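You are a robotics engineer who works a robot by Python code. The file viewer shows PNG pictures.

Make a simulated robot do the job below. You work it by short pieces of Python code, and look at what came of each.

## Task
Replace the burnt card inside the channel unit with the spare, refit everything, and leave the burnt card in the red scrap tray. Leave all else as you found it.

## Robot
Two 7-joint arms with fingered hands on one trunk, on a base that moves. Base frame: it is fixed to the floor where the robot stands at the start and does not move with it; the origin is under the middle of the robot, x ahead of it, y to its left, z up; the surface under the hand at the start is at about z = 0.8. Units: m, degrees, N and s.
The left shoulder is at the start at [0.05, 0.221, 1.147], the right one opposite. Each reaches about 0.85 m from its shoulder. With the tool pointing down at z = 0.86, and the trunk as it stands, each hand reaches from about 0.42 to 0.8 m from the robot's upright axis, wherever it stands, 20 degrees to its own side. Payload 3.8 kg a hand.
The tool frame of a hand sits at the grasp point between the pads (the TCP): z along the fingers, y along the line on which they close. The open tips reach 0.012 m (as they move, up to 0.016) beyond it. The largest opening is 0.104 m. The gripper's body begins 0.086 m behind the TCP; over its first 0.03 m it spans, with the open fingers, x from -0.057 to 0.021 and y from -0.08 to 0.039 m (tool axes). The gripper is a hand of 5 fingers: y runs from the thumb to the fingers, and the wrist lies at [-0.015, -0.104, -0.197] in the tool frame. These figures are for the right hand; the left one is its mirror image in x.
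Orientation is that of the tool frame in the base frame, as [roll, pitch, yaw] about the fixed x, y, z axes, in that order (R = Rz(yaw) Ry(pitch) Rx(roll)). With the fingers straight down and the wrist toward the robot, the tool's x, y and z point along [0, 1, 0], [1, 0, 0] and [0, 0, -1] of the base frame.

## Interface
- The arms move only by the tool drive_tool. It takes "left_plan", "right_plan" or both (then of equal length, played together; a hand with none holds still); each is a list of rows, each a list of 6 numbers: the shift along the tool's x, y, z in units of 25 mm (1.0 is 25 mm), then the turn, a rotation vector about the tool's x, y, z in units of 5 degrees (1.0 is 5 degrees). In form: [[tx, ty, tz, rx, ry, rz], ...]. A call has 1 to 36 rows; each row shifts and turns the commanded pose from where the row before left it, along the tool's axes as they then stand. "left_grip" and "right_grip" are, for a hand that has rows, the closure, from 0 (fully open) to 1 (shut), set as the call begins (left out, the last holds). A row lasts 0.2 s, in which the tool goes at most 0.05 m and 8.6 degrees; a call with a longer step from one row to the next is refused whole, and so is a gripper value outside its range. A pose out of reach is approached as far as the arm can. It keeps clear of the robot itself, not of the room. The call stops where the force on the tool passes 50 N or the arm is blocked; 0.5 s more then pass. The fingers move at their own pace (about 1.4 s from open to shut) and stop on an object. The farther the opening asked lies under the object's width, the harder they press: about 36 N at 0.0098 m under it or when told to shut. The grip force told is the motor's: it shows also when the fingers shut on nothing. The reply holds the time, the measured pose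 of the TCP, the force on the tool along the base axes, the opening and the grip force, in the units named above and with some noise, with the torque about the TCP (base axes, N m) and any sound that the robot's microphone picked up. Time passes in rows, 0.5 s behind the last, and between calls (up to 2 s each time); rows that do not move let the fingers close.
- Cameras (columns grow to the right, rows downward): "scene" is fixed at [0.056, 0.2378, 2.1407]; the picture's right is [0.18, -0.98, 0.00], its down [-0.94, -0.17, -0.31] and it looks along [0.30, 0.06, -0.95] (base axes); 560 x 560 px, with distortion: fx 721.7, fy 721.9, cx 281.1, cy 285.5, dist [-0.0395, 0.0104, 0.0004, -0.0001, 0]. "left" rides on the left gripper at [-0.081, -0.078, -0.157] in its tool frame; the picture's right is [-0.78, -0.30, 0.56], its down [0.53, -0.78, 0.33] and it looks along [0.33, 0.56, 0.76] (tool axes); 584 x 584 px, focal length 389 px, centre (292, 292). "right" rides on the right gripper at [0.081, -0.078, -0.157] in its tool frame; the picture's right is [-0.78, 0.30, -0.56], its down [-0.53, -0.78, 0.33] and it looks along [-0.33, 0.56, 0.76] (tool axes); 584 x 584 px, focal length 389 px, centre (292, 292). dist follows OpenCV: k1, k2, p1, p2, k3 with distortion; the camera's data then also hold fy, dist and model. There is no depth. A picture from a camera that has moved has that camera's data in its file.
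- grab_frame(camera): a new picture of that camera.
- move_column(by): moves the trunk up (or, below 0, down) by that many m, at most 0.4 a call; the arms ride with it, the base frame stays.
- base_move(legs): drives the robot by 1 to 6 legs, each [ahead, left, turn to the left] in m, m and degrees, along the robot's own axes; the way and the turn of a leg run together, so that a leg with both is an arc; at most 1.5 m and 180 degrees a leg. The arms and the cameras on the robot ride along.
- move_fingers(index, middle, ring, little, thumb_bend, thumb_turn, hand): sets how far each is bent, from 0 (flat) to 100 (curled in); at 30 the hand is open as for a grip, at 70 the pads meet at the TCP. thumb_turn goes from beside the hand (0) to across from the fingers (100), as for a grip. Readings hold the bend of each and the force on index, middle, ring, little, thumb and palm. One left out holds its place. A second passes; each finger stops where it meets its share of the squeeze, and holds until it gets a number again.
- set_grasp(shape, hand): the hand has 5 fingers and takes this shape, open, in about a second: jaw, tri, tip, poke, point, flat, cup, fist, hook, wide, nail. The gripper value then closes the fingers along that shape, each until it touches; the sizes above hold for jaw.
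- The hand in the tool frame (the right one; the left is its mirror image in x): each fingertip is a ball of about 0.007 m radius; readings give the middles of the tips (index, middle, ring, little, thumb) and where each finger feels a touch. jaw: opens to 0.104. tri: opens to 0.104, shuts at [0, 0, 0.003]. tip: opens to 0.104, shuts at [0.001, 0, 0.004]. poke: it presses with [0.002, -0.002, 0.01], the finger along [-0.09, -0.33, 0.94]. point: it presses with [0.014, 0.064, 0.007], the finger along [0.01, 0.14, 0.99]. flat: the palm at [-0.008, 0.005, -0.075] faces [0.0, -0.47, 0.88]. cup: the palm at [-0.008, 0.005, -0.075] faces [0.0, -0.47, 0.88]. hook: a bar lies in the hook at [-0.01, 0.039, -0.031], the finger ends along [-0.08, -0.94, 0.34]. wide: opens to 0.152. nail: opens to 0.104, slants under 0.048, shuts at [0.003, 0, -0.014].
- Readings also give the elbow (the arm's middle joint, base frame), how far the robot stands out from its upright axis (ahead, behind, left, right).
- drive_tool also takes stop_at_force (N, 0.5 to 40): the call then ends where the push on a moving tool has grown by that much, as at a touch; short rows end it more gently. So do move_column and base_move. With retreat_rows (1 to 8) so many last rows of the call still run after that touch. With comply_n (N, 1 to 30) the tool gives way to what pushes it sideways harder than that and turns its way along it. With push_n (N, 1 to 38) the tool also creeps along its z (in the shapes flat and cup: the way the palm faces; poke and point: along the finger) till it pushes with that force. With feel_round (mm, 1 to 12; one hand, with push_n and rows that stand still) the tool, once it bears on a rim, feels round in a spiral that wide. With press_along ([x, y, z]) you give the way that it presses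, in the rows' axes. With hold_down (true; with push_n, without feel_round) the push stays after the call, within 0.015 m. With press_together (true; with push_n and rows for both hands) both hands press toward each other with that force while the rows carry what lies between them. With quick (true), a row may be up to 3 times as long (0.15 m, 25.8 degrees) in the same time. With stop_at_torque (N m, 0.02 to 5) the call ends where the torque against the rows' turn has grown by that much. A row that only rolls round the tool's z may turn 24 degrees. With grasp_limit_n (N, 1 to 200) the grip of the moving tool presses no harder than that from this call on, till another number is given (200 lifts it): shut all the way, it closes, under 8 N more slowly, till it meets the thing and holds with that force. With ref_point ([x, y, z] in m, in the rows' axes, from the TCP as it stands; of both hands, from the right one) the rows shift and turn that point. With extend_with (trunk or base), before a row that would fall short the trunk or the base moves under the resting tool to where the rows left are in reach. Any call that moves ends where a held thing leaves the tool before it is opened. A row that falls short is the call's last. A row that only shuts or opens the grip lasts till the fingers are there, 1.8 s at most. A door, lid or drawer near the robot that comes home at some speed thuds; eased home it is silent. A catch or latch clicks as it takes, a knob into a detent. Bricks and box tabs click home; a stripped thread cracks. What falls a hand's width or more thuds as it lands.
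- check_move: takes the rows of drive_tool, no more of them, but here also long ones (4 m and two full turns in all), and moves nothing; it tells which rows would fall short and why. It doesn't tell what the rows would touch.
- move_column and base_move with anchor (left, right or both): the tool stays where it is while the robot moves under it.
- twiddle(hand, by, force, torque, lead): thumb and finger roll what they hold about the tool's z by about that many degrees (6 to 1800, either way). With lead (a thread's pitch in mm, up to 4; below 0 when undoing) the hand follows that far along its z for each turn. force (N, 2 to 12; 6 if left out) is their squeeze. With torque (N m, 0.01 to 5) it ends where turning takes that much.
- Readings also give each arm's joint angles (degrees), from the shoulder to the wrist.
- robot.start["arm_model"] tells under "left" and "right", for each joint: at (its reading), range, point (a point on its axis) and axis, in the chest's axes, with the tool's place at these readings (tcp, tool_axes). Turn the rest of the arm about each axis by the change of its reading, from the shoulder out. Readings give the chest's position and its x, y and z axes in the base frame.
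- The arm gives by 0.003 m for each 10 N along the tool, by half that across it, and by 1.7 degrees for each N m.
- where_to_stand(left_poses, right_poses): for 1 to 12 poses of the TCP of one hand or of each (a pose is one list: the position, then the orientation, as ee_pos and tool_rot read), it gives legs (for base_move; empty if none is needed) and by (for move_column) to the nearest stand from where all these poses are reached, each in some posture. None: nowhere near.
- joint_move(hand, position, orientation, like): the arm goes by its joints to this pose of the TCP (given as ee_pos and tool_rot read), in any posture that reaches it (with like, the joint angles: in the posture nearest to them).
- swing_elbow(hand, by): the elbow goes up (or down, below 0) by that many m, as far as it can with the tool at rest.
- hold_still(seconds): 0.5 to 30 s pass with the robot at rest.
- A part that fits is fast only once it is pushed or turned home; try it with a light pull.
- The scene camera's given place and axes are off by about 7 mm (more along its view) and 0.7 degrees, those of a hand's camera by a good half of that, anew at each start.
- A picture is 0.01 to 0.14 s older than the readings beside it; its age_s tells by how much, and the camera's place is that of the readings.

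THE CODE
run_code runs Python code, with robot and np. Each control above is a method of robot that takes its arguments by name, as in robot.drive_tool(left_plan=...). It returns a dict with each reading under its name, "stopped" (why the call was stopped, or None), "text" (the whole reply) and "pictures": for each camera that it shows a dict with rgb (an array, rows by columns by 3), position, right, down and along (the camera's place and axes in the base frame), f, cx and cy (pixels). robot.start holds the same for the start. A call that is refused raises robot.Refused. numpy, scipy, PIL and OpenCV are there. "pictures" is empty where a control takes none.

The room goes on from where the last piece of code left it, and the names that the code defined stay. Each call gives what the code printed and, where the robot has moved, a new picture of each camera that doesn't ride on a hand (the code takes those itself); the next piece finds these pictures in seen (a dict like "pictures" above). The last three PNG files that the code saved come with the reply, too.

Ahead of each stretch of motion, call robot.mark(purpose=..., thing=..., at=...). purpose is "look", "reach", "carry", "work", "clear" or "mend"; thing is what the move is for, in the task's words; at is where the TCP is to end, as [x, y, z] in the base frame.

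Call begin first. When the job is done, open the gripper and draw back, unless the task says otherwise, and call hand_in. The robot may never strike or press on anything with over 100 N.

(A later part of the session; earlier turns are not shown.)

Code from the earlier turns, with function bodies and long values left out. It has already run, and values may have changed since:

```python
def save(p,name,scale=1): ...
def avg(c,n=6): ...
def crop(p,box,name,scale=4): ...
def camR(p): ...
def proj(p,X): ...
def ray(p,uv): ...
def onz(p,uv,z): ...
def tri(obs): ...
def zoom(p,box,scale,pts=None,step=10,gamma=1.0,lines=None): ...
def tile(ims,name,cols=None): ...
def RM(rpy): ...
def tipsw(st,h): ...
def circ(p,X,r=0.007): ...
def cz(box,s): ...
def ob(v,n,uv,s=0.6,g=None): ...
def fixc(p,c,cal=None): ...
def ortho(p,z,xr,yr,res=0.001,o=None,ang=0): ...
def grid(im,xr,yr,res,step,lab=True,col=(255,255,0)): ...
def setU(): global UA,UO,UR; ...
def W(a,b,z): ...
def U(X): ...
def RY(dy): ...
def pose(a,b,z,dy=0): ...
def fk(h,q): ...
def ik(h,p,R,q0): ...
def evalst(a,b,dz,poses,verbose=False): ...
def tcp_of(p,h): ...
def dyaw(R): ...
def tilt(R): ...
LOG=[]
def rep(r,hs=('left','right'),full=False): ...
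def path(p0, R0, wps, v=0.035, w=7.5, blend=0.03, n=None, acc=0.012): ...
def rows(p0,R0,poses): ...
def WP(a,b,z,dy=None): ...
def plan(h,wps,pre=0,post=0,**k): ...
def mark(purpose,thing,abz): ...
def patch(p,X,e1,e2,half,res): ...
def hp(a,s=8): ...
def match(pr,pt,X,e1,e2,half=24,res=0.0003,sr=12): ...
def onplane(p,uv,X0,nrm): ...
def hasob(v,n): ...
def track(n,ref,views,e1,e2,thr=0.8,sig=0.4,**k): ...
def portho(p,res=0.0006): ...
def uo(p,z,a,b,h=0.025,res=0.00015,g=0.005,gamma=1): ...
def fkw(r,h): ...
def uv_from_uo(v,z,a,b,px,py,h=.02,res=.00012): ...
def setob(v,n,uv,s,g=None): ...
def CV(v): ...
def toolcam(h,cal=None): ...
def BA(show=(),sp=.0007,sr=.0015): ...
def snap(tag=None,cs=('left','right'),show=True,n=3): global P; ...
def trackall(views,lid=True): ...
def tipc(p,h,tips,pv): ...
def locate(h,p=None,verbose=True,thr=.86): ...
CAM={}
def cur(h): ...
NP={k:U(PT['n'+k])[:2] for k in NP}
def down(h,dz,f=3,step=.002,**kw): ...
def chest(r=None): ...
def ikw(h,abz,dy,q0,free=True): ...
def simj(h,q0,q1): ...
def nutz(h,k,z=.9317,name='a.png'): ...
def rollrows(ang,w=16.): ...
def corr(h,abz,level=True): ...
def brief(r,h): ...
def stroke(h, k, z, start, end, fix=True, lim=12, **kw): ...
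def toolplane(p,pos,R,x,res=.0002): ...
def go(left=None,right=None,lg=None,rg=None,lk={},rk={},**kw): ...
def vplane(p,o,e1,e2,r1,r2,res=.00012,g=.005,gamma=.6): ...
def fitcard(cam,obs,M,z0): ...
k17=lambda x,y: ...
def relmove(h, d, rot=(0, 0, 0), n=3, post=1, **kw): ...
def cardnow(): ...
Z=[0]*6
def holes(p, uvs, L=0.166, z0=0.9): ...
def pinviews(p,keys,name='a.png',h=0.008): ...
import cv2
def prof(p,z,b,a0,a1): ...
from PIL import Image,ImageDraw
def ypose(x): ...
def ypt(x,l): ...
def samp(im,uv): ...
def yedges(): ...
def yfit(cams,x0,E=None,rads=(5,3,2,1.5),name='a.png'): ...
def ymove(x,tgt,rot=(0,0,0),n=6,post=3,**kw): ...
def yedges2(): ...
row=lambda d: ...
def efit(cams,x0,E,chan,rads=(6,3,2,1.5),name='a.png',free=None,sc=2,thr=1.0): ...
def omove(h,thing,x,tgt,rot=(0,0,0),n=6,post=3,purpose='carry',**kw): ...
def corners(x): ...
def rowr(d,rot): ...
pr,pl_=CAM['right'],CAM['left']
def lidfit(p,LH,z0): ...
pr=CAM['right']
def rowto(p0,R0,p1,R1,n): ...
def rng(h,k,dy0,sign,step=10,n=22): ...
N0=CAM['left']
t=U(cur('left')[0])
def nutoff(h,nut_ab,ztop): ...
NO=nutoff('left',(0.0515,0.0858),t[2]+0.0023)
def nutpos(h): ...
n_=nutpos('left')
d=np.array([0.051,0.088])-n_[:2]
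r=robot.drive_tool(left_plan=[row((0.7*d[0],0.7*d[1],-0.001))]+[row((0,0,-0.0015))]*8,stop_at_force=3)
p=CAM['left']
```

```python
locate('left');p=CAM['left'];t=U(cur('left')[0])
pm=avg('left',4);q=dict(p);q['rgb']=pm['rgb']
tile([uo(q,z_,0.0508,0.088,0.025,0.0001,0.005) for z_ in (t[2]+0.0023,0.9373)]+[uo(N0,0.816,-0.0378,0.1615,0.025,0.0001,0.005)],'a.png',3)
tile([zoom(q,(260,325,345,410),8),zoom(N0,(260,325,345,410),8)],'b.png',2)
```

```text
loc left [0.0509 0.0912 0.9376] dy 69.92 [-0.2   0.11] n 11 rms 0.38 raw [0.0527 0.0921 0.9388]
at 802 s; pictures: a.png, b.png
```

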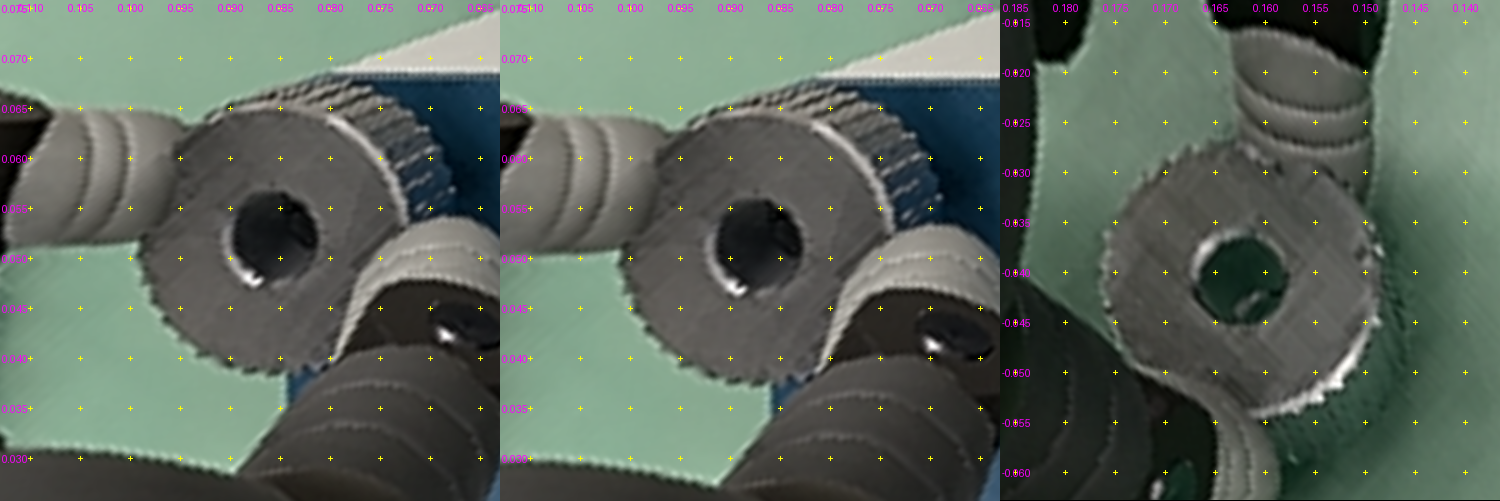

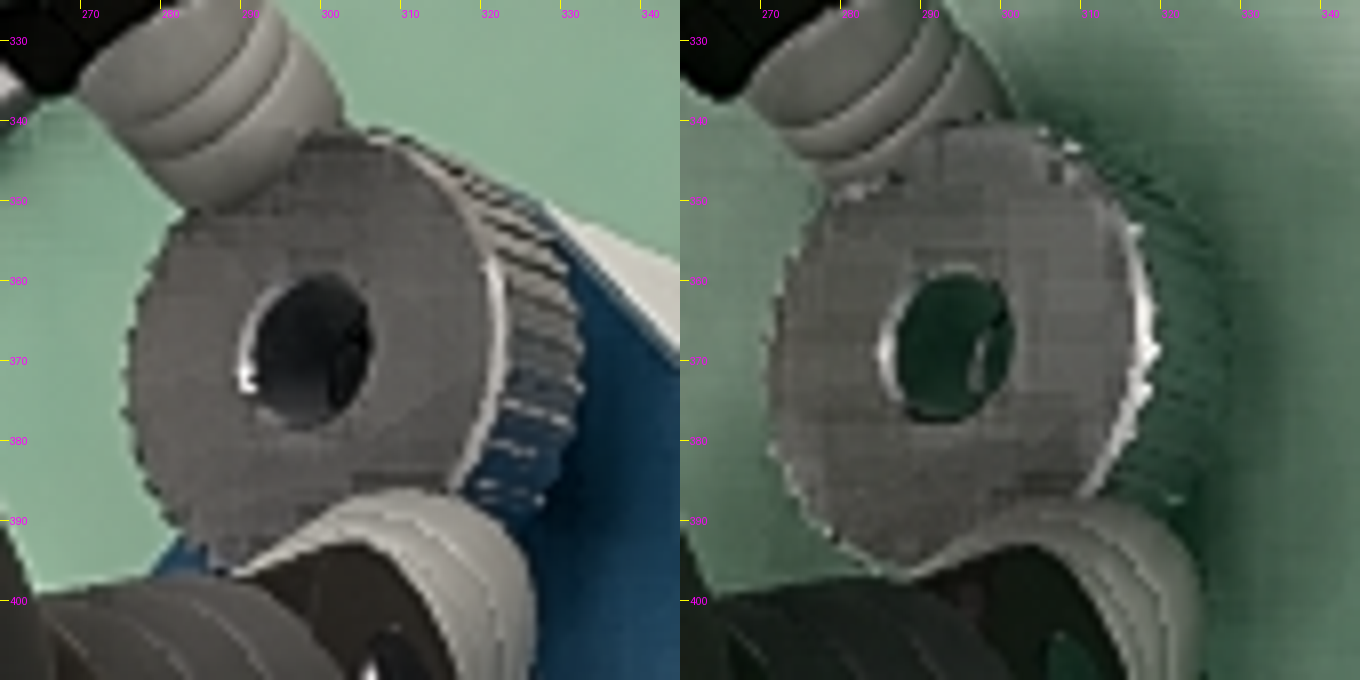

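```python
NO=nutoff('left',(0.0511,0.0878),0.9373);print(NO)
mark('work','nut',(0.0508,0.088,0.93))
n=23
r=robot.drive_tool(left_plan=[[0,0,0,0,0,178/n/5]]*n,ref_point=[float(NO[0]),float(NO[1]),0.0],push_n=2,stop_at_torque=0.15)
rep(r,['left'])
p=CAM['left'];save(p,'l.png',1.5)
tile([uo(p,z_,0.0508,0.088,0.025,0.0001,0.005) for z_ in (0.9367,)],'a.png',1)
```

```text
[-0.0013 -0.0031  0.0003]
t 807.3 stopped: None
  > left_touch: [[-0.0015, 0.0099, 0.0042], -, -, -, [-0.0011, -0.0159, 0.0038]]
  > left joints allow a turn about the tool's z of: [20.0, -240.0]
  left U [0.0516 0.085  0.9375] dy -108.1 tilt [-0.3 -0.4] F [-0.9, 0.9, 0.7] T [-0.02, 0.01, 0.04] gap 0.0188 grip 11.4 ff [11.0, 0.1, 0.0, 0.1, 12.6, 0.0] elb [-0.22  0.24  1.11] q [ 90.  30. -72.  47. 113. -95. -89.]
at 807 s; pictures: scene, l.png, a.png
```

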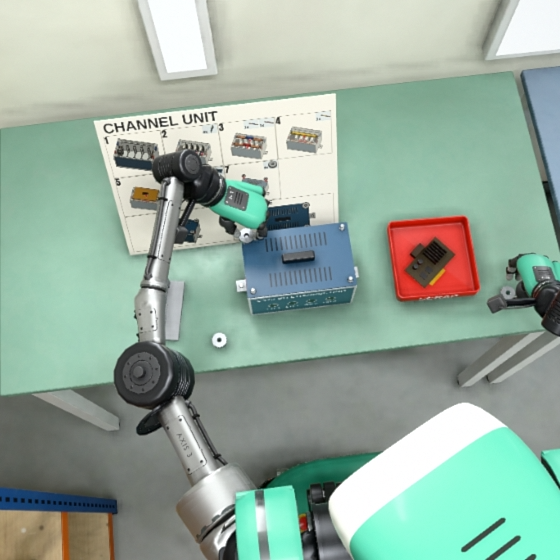

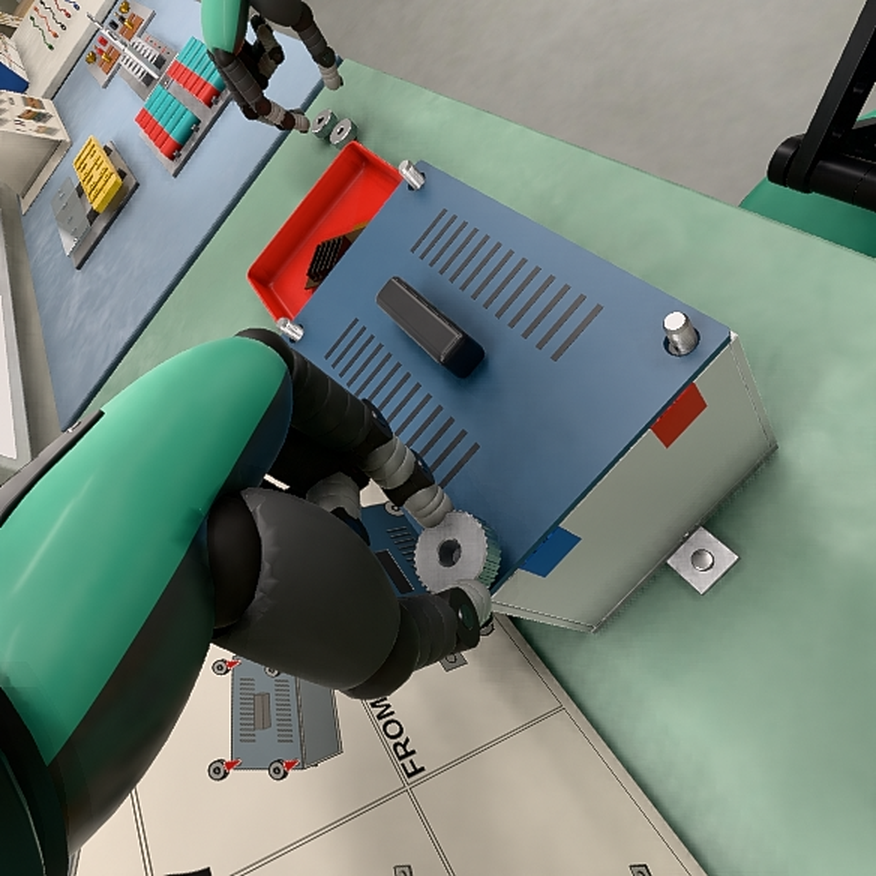

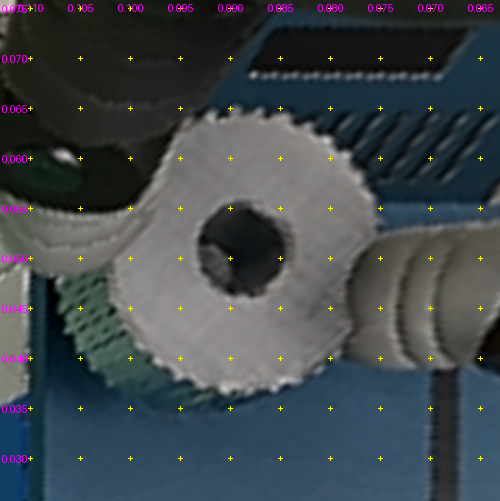

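```python
def roll(ang,w=20.):
    n=int(np.ceil(abs(ang)/w))+1
    s=np.ones(n); s[0]=s[-1]=0.5
    return [[0,0,0,0,0,float(ang*v/s.sum()/5)] for v in s]
TURN={}
def tstroke(h,k,start,end,first=None,tq=0.15,lim=12,w=20.,dz=0.0):
    d0=dyaw(cur(h)[1])
    if d0-end>180: d0-=360
    f=first if first is not None else [0,0,dz/0.025,0,0,0]
    robot.drive_tool(**{h+'_plan':[f]+roll(d0-start),h+'_grip':0.62})
    r=robot.drive_tool(**{h+'_plan':[Z,Z,Z]+roll(start-end,w),h+'_grip':1.0},grasp_limit_n=lim,stop_at_torque=tq)
    LOG.append(r); locate(h,verbose=False)
    d1=dyaw(cur(h)[1]); d1-=360*(d1>start+5)
    TURN[k]=TURN.get(k,0)+start-d1
    print('t',r['clock'],k,'dy',round(d1,1),'total',round(TURN[k]),'U',U(cur(h)[0]).round(4),'F',r[h+'_contact_force'],'T',r[h+'_ft_torque'],'gap',r[h+'_finger_gap'],r[h+'_finger_force'],r['stopped'],[l for l in r['text'].split('\n') if l.startswith('heard')])
    return r
TURN['BL']=178
f=corr('left',(0.0508,0.088,0.9346)); print(f)
f=f[0] if isinstance(f[0],(list,tuple,np.ndarray)) else f
r=tstroke('left','BL',88,-108,first=list(f))
tile([uo(CAM['left'],0.9373-TURN['BL']/360*0.00125,0.0508,0.088,0.025,0.0001,0.005)],'a.png',1)
```

```text
[np.float64(-0.06787471188501103), np.float64(-0.10434475620437314), np.float64(0.11468196042643418), np.float64(0.08821623915687994), np.float64(0.025606241975502098), np.float64(-9.856303907369987e-05)]
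t 814.6 BL dy -107.7 total 374 U [0.0511 0.087  0.9341] F [1.5, 2.0, -0.1] T [-0.04, -0.03, 0.02] gap 0.0218 11.8 None []
at 815 s; pictures: scene, a.png
```

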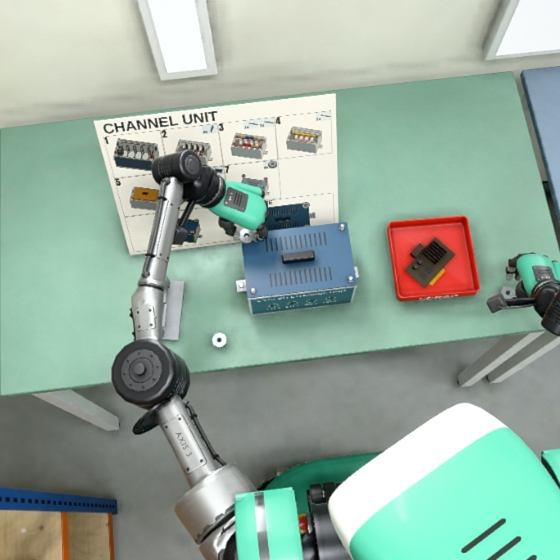

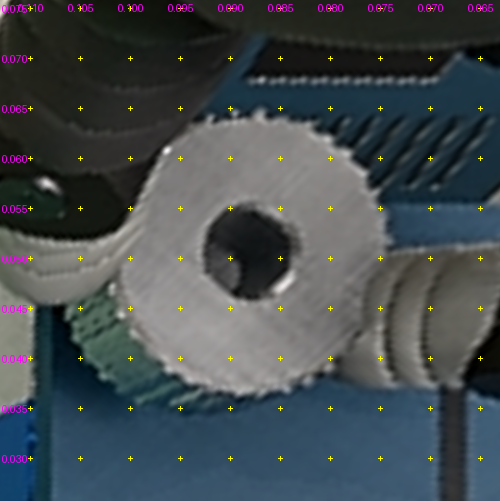

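```python
ims=[]
for i in range(5):
    r=tstroke('left','BL',88,-108,dz=0.00068)
    ims.append(uo(CAM['left'],0.9373-TURN['BL']/360*0.00125,0.0508,0.088,0.02,0.00012,0.005))
    if r['stopped'] or r['left_finger_gap']<0.015: break
tile(ims,'a.png',5)
```

```text
t 823.0 BL dy -108.1 total 570 U [0.0503 0.0877 0.9331] F [-1.7, 0.3, -0.7] T [-0.02, 0.0, 0.02] gap 0.0193 11.9 None []
t 831.2 BL dy -108.2 total 766 U [0.0509 0.0865 0.9317] F [-2.4, -0.3, -0.7] T [-0.07, 0.03, 0.03] gap 0.0209 11.8 None []
t 839.1 BL dy -108.1 total 962 U [0.0492 0.0886 0.9313] F [-5.3, -1.2, 0.5] T [-0.04, 0.03, 0.05] gap 0.0224 12.1 None []
t 848.2 BL dy -107.7 total 1158 U [0.0511 0.087  0.9309] F [-0.2, -0.2, -0.3] T [-0.05, -0.04, 0.04] gap 0.0193 11.9 None []
t 856.5 BL dy -108.3 total 1354 U [0.0509 0.0866 0.9302] F [-0.6, -2.6, 0.3] T [-0.03, -0.02, 0.07] gap 0.0173 12.4 None []
at 856 s; pictures: scene, a.png
```

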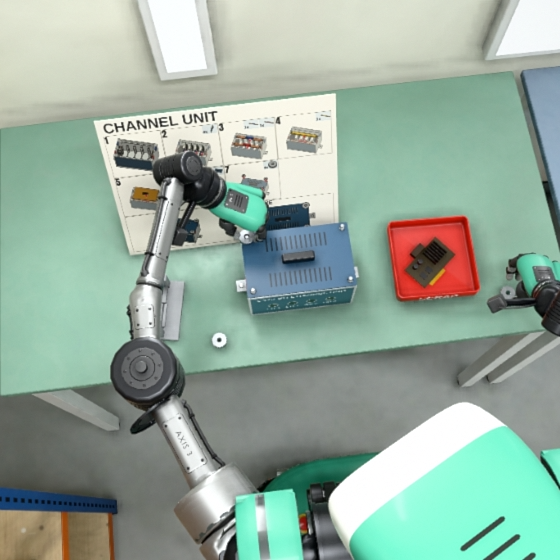

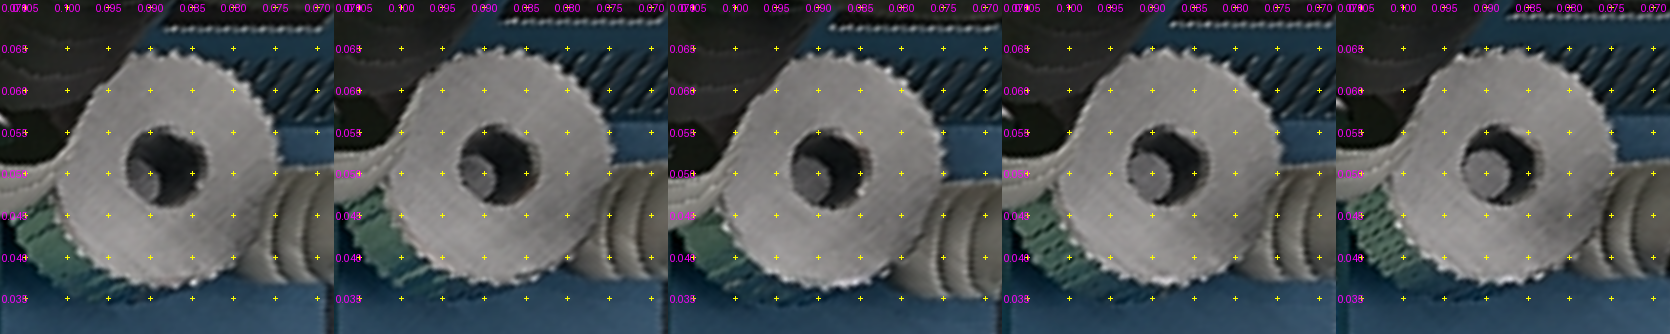

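```python
ims=[]
for i in range(2):
    r=tstroke('left','BL',88,-108,dz=0.0,w=(16 if i==0 else 8),tq=0.18)
    ims.append(uo(CAM['left'],max(0.9317,0.9373-TURN['BL']/360*0.00125),0.0508,0.088,0.02,0.00008,0.005))
    if r['stopped'] or r['left_finger_gap']<0.014: break
tile(ims,'a.png',2);print(r['text'][:900])
```

```text
t 864.8 BL dy -107.8 total 1550 U [0.0513 0.0868 0.9308] F [0.1, 0.7, 0.4] T [0.06, 0.0, 0.05] gap 0.0209 11.9 None []
t 872.0 BL dy 41.8 total 1596 U [0.0511 0.0874 0.9299] F [-0.2, 1.2, 0.4] T [0.03, 0.0, 0.17] gap 0.0247 12.1 stopped in row 10 (left hand): the torque grew by the amount asked; the commanded pose is now the measured one []
clock: 872.0
left_ee_pos: [0.5237, 0.4011, 0.9312]
left_tool_rot: [179.5, -0.5, 148.9]
left_contact_force: [-0.2, 1.2, 0.4]
left_ft_torque: [0.03, 0.0, 0.17]
left_finger_gap: 0.0247
left_finger_force: 12.1
left_shape: tip
left_bend: [61.0, 100.0, 100.0, 100.0, 61.0, 100.0]
left_finger forces: [10.9, 0.1, 0.0, 0.0, 10.5, 0.0]
left_fingertips: [[-0.0002, 0.0181, 0.003], [0.0073, -0.0024, -0.0579], [0.0258, -0.0044, -0.065], [0.0367, -0.0049, -0.0697], [-0.0029, -0.017, 0.0021]]
left_touch: [[-0.0012, 0.0143, 0.0035], -, -, -, [-0.0017, -0.012, 0.0019]]
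left_joint angles: [110.5, 37.3, -108.9, 94.9, 61.7, -85.2, 102.5]
left_elbow: [0.1876, 0.4961, 1.1905]
right_ee_pos: [0.5368, -0.1084, 0.8539]
right_tool_rot: [180.0, -0.1, 97.1]
right_contact_force: [0.9, -0.5, -0.2]
right_ft_torque: [-0.02, 0.0, -0.01]
right_finger_gap: 0.0288
right_finger_force: 0.0
right_shape: tri
right_bend: [58.0, 58
at 872 s; pictures: scene, a.png
```

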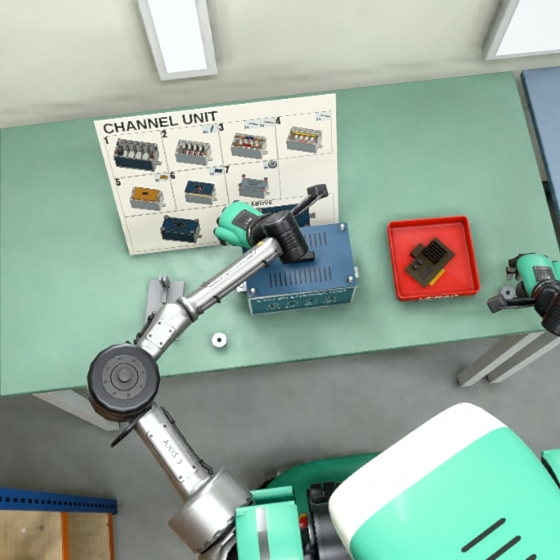

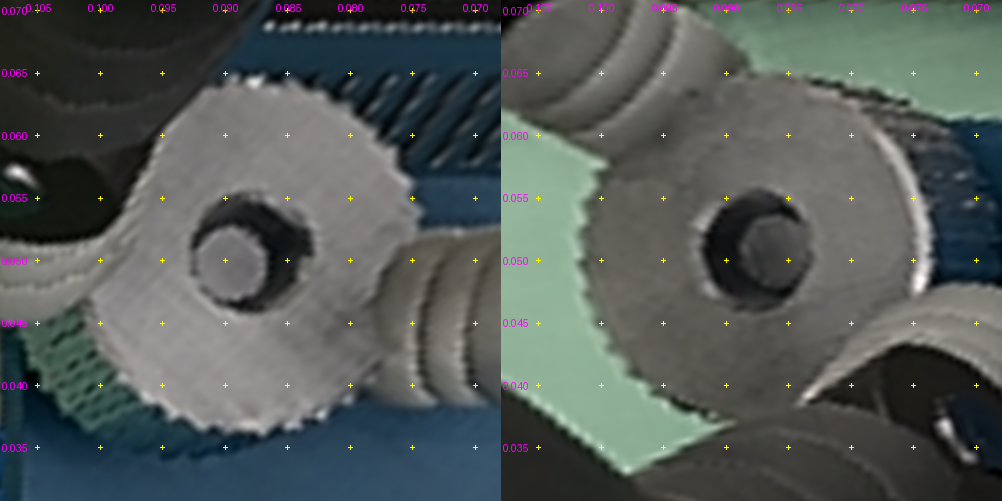

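```python
pa=CAM['left']
r=robot.drive_tool(left_plan=[[0,0,0,0,0,2.5/5]]*10+[Z]*2,stop_at_torque=0.14)
rep(r,['left']);print(r['left_fingertips'])
pb=CAM['left']
def polar(p,k,z):
    th=np.radians(np.arange(0,360,0.5)); rr=np.arange(0.005,0.0155,0.0001)
    pts=np.array([[W(NP[k][0]+q*np.cos(t_),NP[k][1]+q*np.sin(t_),z) for t_ in th[::1]] for q in rr[::3]])
    uv=np.array([[np.array(proj(p,x)).ravel() for x in rw] for rw in pts],np.float32)
    return Image.fromarray(cv2.resize(cv2.remap(np.asarray(p['rgb']),uv[...,0],uv[...,1],cv2.INTER_CUBIC),None,fx=2,fy=5))
tile([uo(q_,0.9317,0.0508,0.088,0.02,0.00006,0.05) for q_ in (pa,pb)],'a.png',2)
```

```text
t 875.3 stopped: None
  > left_mean force: [5.71, -5.94, 0.13]
  > left_touch: [[0.0001, 0.0132, 0.0037], -, -, -, [0.0015, -0.012, 0.0037]]
  > right_mean force: [0.17, -0.32, -0.27]
  > left joints allow a turn about the tool's z of: [140.0, -120.0]
  left U [0.0519 0.0832 0.9298] dy 16.7 tilt [0.3 0.4] F [5.3, -6.0, -0.1] T [0.0, -0.03, 0.15] gap 0.0215 grip 12.3 ff [9.1, 0.0, 0.0, 0.1, 13.0, 0.0] elb [-0.27  0.31  1.19] q [ 110.   46. -109.  101.   59.  -69.   81.]
[[-0.0012, 0.0168, 0.0037], [0.0073, -0.0024, -0.0579], [0.0258, -0.0044, -0.065], [0.0367, -0.0049, -0.0697], [-0.0004, -0.016, 0.0028]]
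at 875 s; pictures: scene, a.png
```

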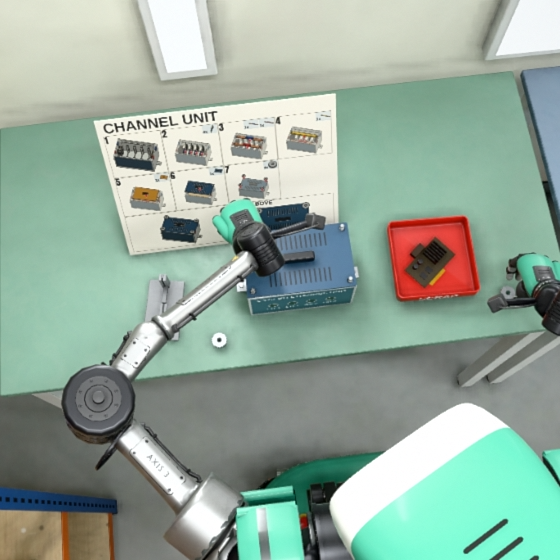

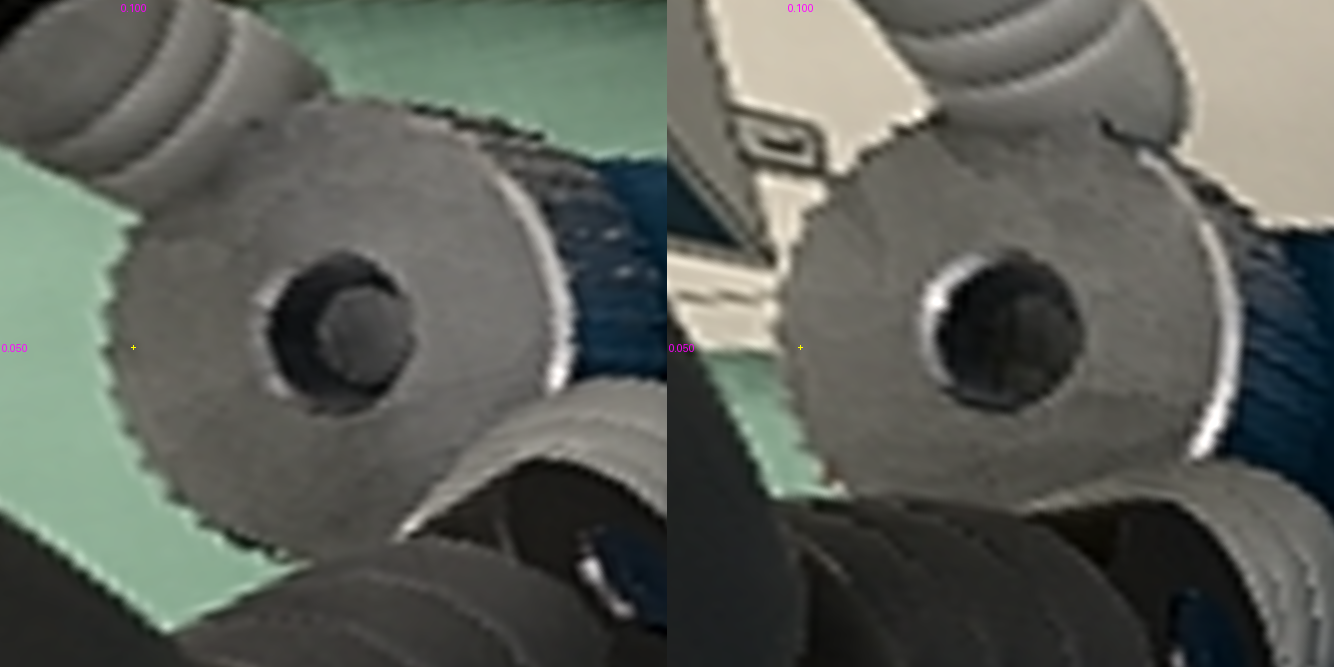

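```python
def ortho_gray(p,c,z,h=0.015,res=0.0001):
    n=int(2*h/res); aa=c[0]+h-res*np.arange(n); bb=c[1]+h-res*np.arange(n)
    P00=np.array(proj(p,W(aa[0],bb[0],z))).ravel();P01=np.array(proj(p,W(aa[0],bb[-1],z))).ravel();P10=np.array(proj(p,W(aa[-1],bb[0],z))).ravel();P11=np.array(proj(p,W(aa[-1],bb[-1],z))).ravel()
    H=cv2.getPerspectiveTransform(np.float32([[0,0],[n-1,0],[0,n-1],[n-1,n-1]]),np.float32([P00,P01,P10,P11]))
    g=np.asarray(p['rgb']).astype(np.float32).mean(2)
    return cv2.warpPerspective(g,H,(n,n),flags=cv2.INTER_CUBIC|cv2.WARP_INVERSE_MAP)
def grain(p,c,z):
    g=ortho_gray(p,c,z); hp=cv2.GaussianBlur(g,(0,0),2)-cv2.GaussianBlur(g,(0,0),10)
    return Image.fromarray(np.clip(128+hp*22,0,255).astype(np.uint8)).resize((600,600),Image.BICUBIC).convert('RGB')
pm=avg('left',8);q=dict(pb);q['rgb']=pm['rgb']
tile([grain(pa,(0.0508,0.088),0.9317),grain(q,(0.0508,0.088),0.9317)],'a.png',2)
```

```text
at 875 s; pictures: a.png
```

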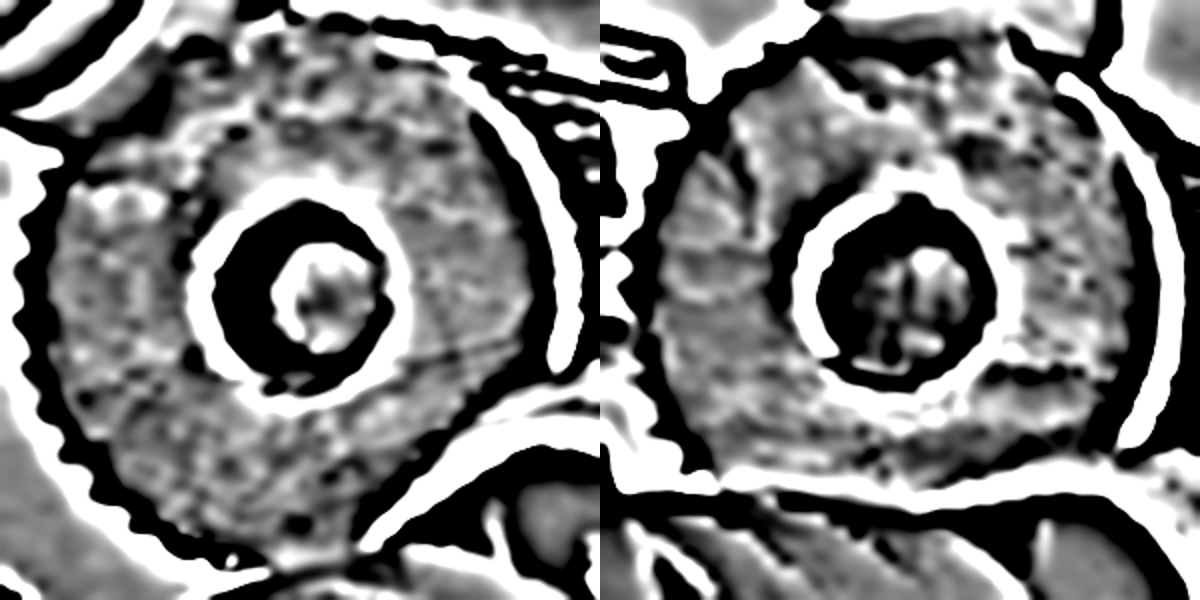

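```python
mark('clear','nut',(-0.106,0.164,0.845))
r=go(left=[WP(0.051,0.087,0.962,16),WP(-0.02,0.15,0.965,0),WP(-0.1,0.165,0.92,-18),WP(-0.106,0.164,0.845,-20)],lg=0.58,lk=dict(pre=2,post=1))
mark('reach','nut',(-0.084,-0.402,0.815))
robot.set_grasp(shape='tip',hand='right')
locate('right');locate('left')
t=U(cur('right')[0])
tile([uo(CAM['left'],0.816,-0.106,0.164,0.025,0.0001,0.005),uo(CAM['right'],0.816,-0.084,-0.402,0.025,0.0001,0.005)],'a.png',2)
save(CAM['left'],'l.png',1.5)
```

```text
t 879.8 stopped: None
  > left joints allow a turn about the tool's z of: [200.0, -130.0]
  left U [-0.106   0.1702  0.8465] dy -20.4 tilt [-0.3  0.4] F [0.7, -0.3, -0.2] T [0.01, -0.01, -0.02] gap 0.0444 grip 0.1 ff [0.1, 0.1, 0.0, 0.1, 0.0, 0.0] elb [-0.45  0.41  1.14] q [ 101.   87. -113.  128.   58.  -42.   33.]
  loc right [-0.0857 -0.4029  0.8539] dy -9.94 [0.06 0.12] n 0 rms 0.00 raw [-0.0857 -0.4029  0.8539]
  loc left [-0.1059  0.1702  0.8465] dy -20.32 [-0.31  0.39] n 5 rms 0.52 raw [-0.1041  0.1699  0.8474]
at 881 s; pictures: scene, a.png, l.png
```

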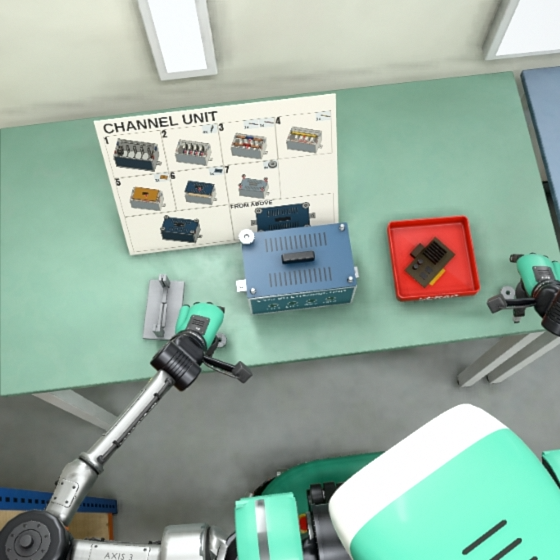

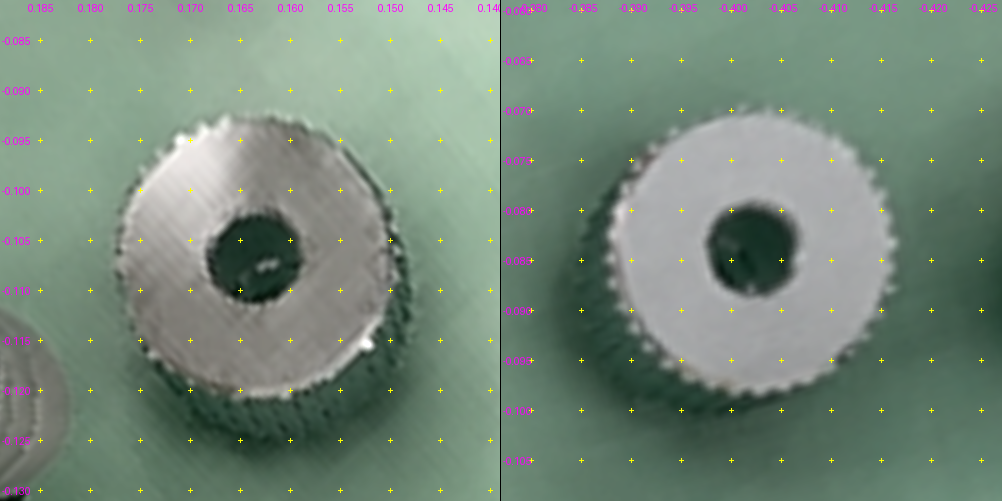

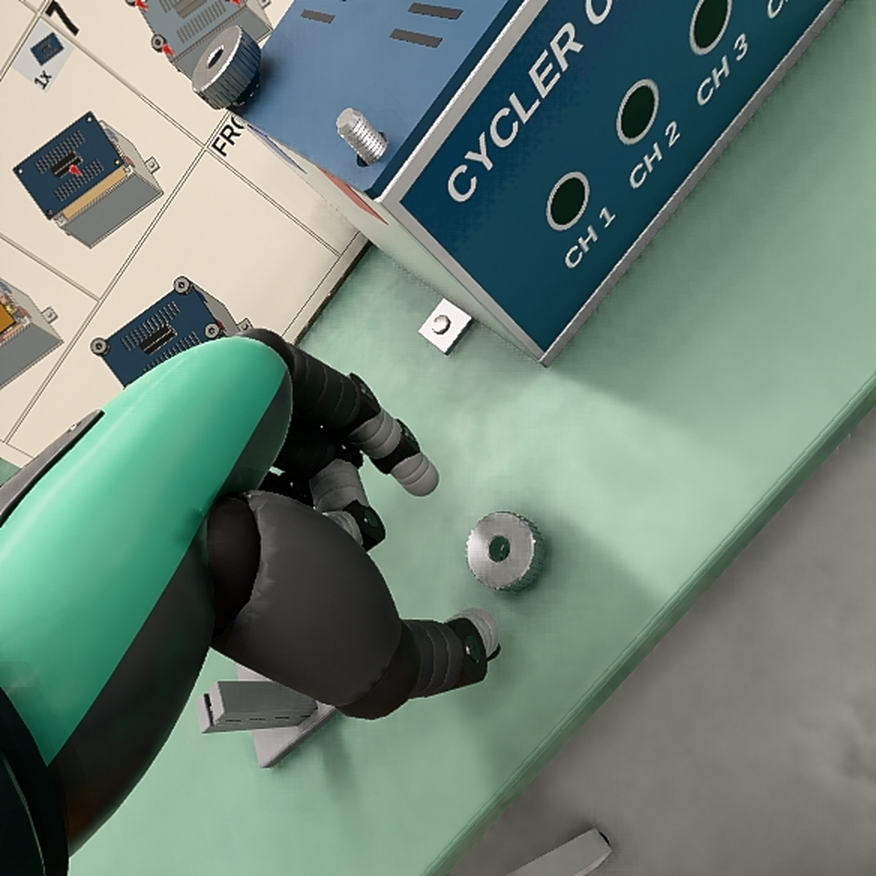

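```python
r=go(left=[WP(-0.1068,0.1636,0.832,-20),WP(-0.1068,0.1636,0.8148,-20)],right=[WP(-0.084,-0.402,0.835,-10),WP(-0.084,-0.402,0.8148,-10)],rg=0.58,lk=dict(post=2),rk=dict(post=2))
locate('left');locate('right')
tl,tr=U(cur('left')[0]),U(cur('right')[0])
tile([uo(CAM['left'],0.816,tl[0],tl[1],0.025,0.0001,0.005),uo(CAM['right'],0.816,tr[0],tr[1],0.025,0.0001,0.005)],'a.png',2)
print(tl,tr,r['right_fingertips'])
```

```text
t 882.8 stopped: None
  > left_mean force: [-0.22, 0.03, 0.13]
  > right_mean force: [-0.14, 0.07, 0.25]
  > left joints allow a turn about the tool's z of: [10.0, -130.0]
  > right joints allow a turn about the tool's z of: [310.0, -30.0]
  left U [-0.1068  0.1622  0.8146] dy -19.9 tilt [ 0.1 -0.2] F [-0.1, -1.1, -0.4] T [0.0, 0.01, 0.02] gap 0.0444 grip 0.1 ff [0.0, 0.0, 0.0, 0.1, 0.0, 0.0] elb [-0.43  0.41  1.14] q [  97.   84. -115.  126.   49.  -38.   41.]
  right U [-0.0837 -0.401   0.8141] dy -9.9 tilt [0.  0.2] F [0.4, 0.2, -0.2] T [0.01, -0.01, -0.03] gap 0.042 grip 0.1 ff [0.1, 0.1, 0.1, 0.0, 0.0, 0.0] elb [-0.42 -0.61  1.12] q [  82.   80.  -99.  125. -145.   56. -105.]
  loc left [-0.1068  0.1622  0.8146] dy -19.86 [ 0.14 -0.18] n 2 rms 0.17 raw [-0.1054  0.1628  0.815 ]
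  loc right [-0.0837 -0.401   0.8141] dy -9.94 [0.   0.17] n 0 rms 0.00 raw [-0.0837 -0.401   0.8141]
[-0.1068  0.1622  0.8146] [-0.0837 -0.401   0.8141] [[-0.0002, 0.0282, 0.0039], [-0.0088, -0.003, -0.0476], [-0.0252, -0.0066, -0.0545], [-0.0364, -0.0082, -0.0604], [0.0001, -0.029, 0.0027]]
at 883 s; pictures: scene, a.png
```

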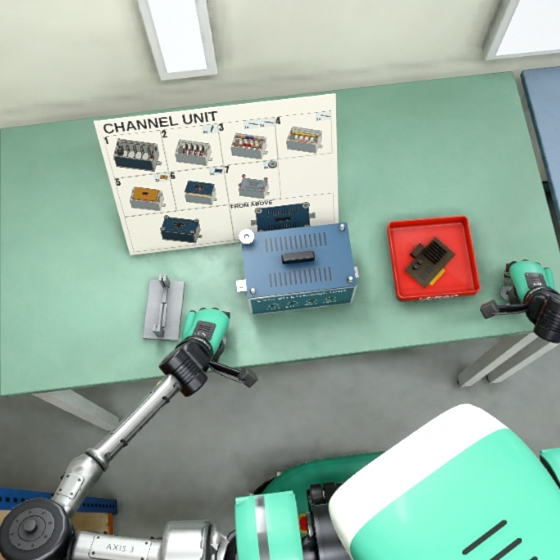

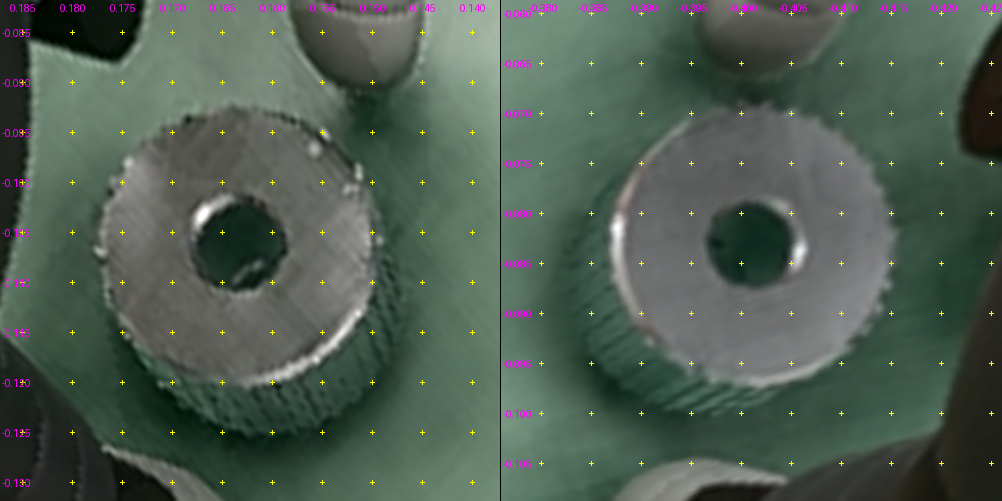

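```python
Rt=cur('left')[1]
r=robot.drive_tool(left_plan=[row((0.0004,0.0009,0)),Z,Z],right_plan=[Z]*3,left_grip=1,right_grip=1,grasp_limit_n=12)
rep(r);print(r['right_fingertips'],r['left_fingertips'])
def nutab(h,z,c,name='a.png'):
    locate(h); return uo(CAM[h],z,c[0],c[1],0.02,0.00008,0.005)
NR0=CAM['right'];NL0=CAM['left']
mark('carry','nut',(-0.0508,-0.088,0.936))
r=go(right=[WP(-0.084,-0.401,0.87,-10),WP(-0.072,-0.31,0.95,8),WP(-0.053,-0.1,0.965,38),WP(-0.0508,-0.088,0.95,40)],rk=dict(post=3))
locate('right');p=CAM['right'];save(p,'r.png',1.5)
t=U(cur('right')[0]);print(t)
tile([uo(p,t[2]+0.0019,-0.0508,-0.088,0.02,0.00008,0.005),uo(p,0.917,-0.0508,-0.088,0.02,0.00008,0.005),uo(p,0.929,0.0508,-0.088,0.01,0.00004,0.002)],'a.png',3)
```

```text
t 883.9 stopped: None
  > left_mean force: [0.1, 0.11, 0.3]
  > left_touch: [[0.0013, 0.0129, 0.0047], -, -, -, [-0.0016, -0.0128, 0.0029]]
  > right_mean force: [-0.32, -0.09, 0.41]
  > right_touch: [[0.0019, 0.0152, 0.0039], -, -, -, [0.0006, -0.0133, 0.0029]]
  > left joints allow a turn about the tool's z of: [200.0, -130.0]
  > right joints allow a turn about the tool's z of: [310.0, -30.0]
  left U [-0.1069  0.1632  0.8144] dy -19.8 tilt [ 0.1 -0.3] F [0.2, -0.2, 2.1] T [0.02, 0.05, 0.0] gap 0.0223 grip 4.5 ff [1.3, 0.0, 0.0, 0.0, 1.1, 0.0] elb [-0.43  0.41  1.14] q [  97.   84. -115.  126.   49.  -37.   40.]
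  right U [-0.0838 -0.4012  0.8144] dy -10.0 tilt [0.  0.2] F [0.1, 0.1, -0.6] T [-0.03, 0.01, 0.03] gap 0.0231 grip 11.9 ff [2.2, 0.1, 0.0, 0.0, 2.4, 0.0] elb [-0.42 -0.61  1.12] q [  82.   80.  -99.  125. -145.   56. -105.]
[[0.0001, 0.0194, 0.0041], [-0.0094, -0.004, -0.0463], [-0.0252, -0.0066, -0.0545], [-0.0358, -0.0076, -0.0617], [0.0001, -0.0201, 0.0024]] [[-0.0003, 0.0196, 0.0038], [0.008, -0.0039, -0.0463], [0.0253, -0.0068, -0.0547], [0.036, -0.0093, -0.0619], [-0.0001, -0.0201, 0.0031]]
t 887.7 stopped: None
  > left_mean force: [-0.15, -0.01, 0.36]
  > left_touch: [[0.0007, 0.0116, 0.0035], -, -, -, [-0.0012, -0.014, 0.0028]]
  > right_mean force: [0.37, -0.13, -0.16]
  > right_touch: [[0.0009, 0.0138, 0.0037], -, -, -, [0.0001, -0.0124, 0.0032]]
  > right joints allow a turn about the tool's z of: [340.0, -20.0]
  right U [-0.0508 -0.0871  0.9485] dy 39.8 tilt [-0.   0.1] F [-0.1, 0.1, -0.2] T [-0.02, 0.01, 0.0] gap 0.0231 grip 12.3 ff [9.8, 0.1, 0.0, 0.1, 9.8, 0.1] elb [-0.24 -0.48  1.14] q [  96.   36.  -88.  110. -114.   61. -140.]
  loc right [-0.0508 -0.0871  0.9485] dy 39.84 [-0.04  0.08] n 21 rms 0.20 raw [-0.0503 -0.0864  0.9483]
[-0.0508 -0.0871  0.9485]
at 888 s; pictures: scene, r.png, a.png
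```

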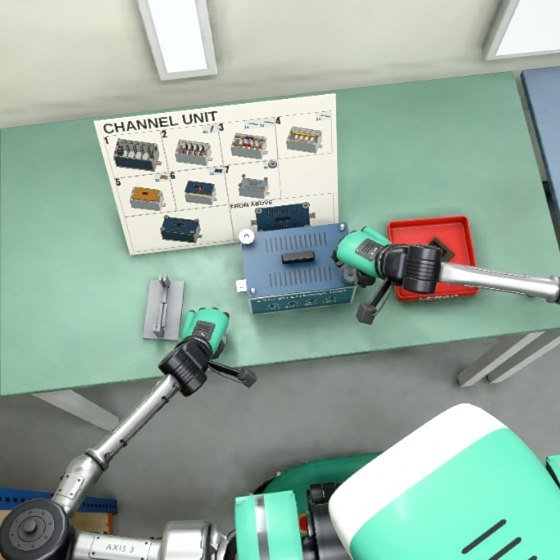

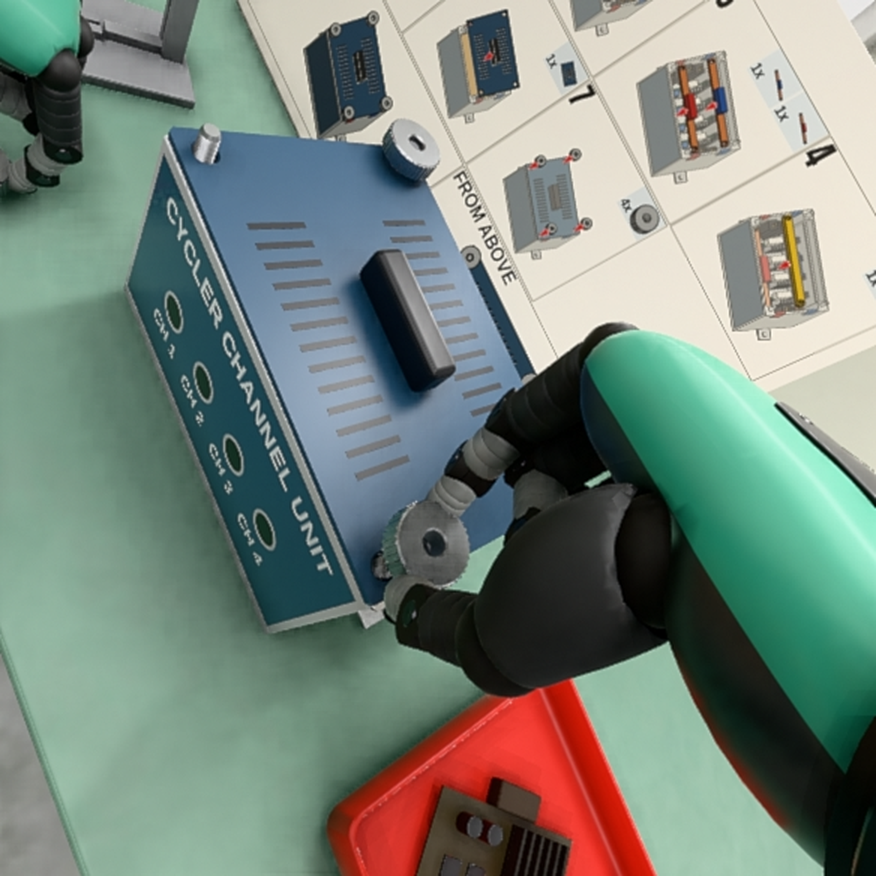

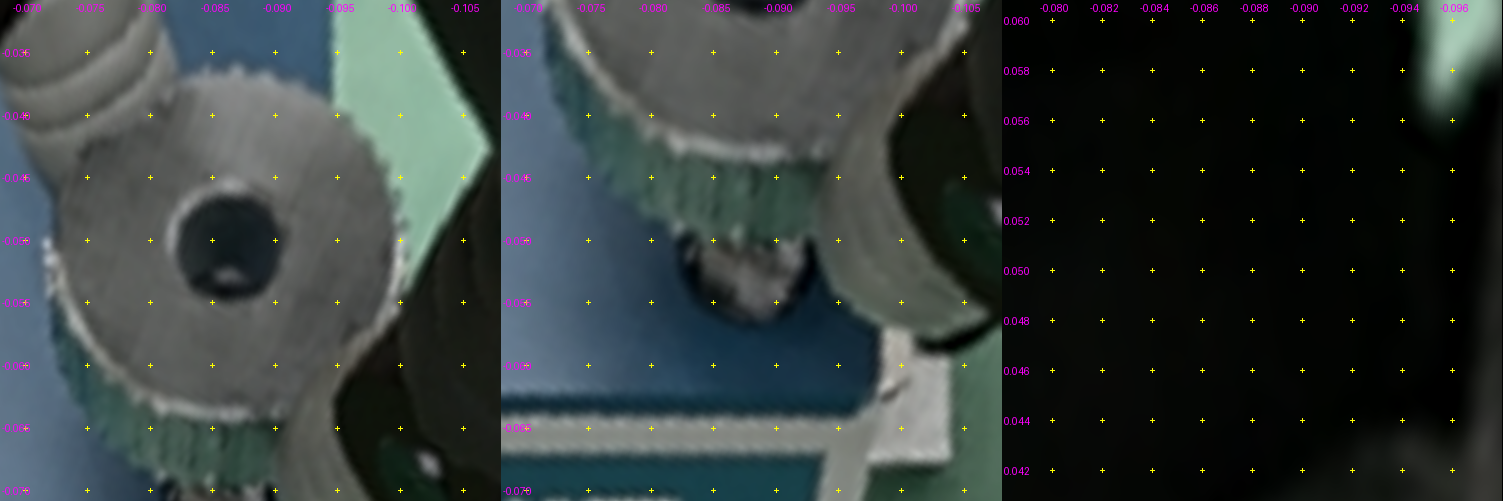

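```python
def seat(h,k,nut_ab,zoff,cen=None):
    global NO,Rt
    c=np.array(cen if cen is not None else NP[k]); t=U(cur(h)[0])
    NO=nutoff(h,nut_ab,t[2]+zoff); d=c-np.array(nut_ab)
    r=relmove(h,(0.9*d[0],0.9*d[1],0.9472-(t[2]+zoff)),n=2,post=2)
    locate(h);n_=nutpos(h);d=c-n_[:2];print('off',d)
    assert np.linalg.norm(d)<0.002
    Rt=cur(h)[1]
    r=robot.drive_tool(**{h+'_plan':[row((0.7*d[0],0.7*d[1],-0.001))]+[row((0,0,-0.0015))]*8},stop_at_force=3)
    rep(r,[h]);locate(h);print(nutpos(h))
    tile([uo(CAM[h],z_,*NP[k],0.02,0.00008,0.005) for z_ in (nutpos(h)[2],0.9373)],'a.png',2)
    return r
r=seat('right','FR',(-0.0500,-0.0862),0.0019)
```

```text
t 888.8 stopped: None
  > left_mean force: [-0.01, 0.16, -0.29]
  > left_touch: [[-0.0007, 0.0115, 0.004], -, -, -, [-0.001, -0.0139, 0.0038]]
  > right_mean force: [0.51, 0.12, -0.28]
  > right_touch: [[0.0009, 0.0138, 0.0035], -, -, -, [-0.0011, -0.0126, 0.0029]]
  > right joints allow a turn about the tool's z of: [340.0, -20.0]
  right U [-0.0516 -0.0887  0.9456] dy 39.9 tilt [-0.1  0.1] F [0.3, -0.4, -0.9] T [-0.02, 0.01, 0.03] gap 0.023 grip 12.3 ff [10.2, 0.0, 0.1, 0.1, 10.1, 0.1] elb [-0.24 -0.47  1.14] q [  96.   37.  -88.  111. -114.   61. -140.]
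  loc right [-0.0516 -0.0887  0.9456] dy 39.85 [-0.09  0.08] n 21 rms 0.24 raw [-0.0509 -0.0884  0.9463]
off [-0.     -0.0002]
t 891.1 stopped: None
  > left_touch: [[0.0, 0.0112, 0.0031], -, -, -, [-0.0006, -0.0128, 0.0034]]
  > right_touch: [[0.0018, 0.0136, 0.0044], -, -, -, [-0.0001, -0.0128, 0.0035]]
  > right joints allow a turn about the tool's z of: [340.0, -20.0]
  right U [-0.0515 -0.0886  0.9345] dy 39.8 tilt [-0.   0.1] F [-1.5, 0.2, 0.6] T [-0.03, -0.01, 0.01] gap 0.023 grip 11.6 ff [10.0, 0.0, 0.0, 0.0, 11.1, 0.0] elb [-0.24 -0.47  1.13] q [  94.   37.  -89.  111. -116.   60. -140.]
  loc right [-0.0515 -0.0886  0.9345] dy 39.84 [-0.02  0.09] n 20 rms 0.24 raw [-0.0513 -0.089   0.9337]
[-0.0507 -0.0877  0.9365]
at 891 s; pictures: scene, a.png
```

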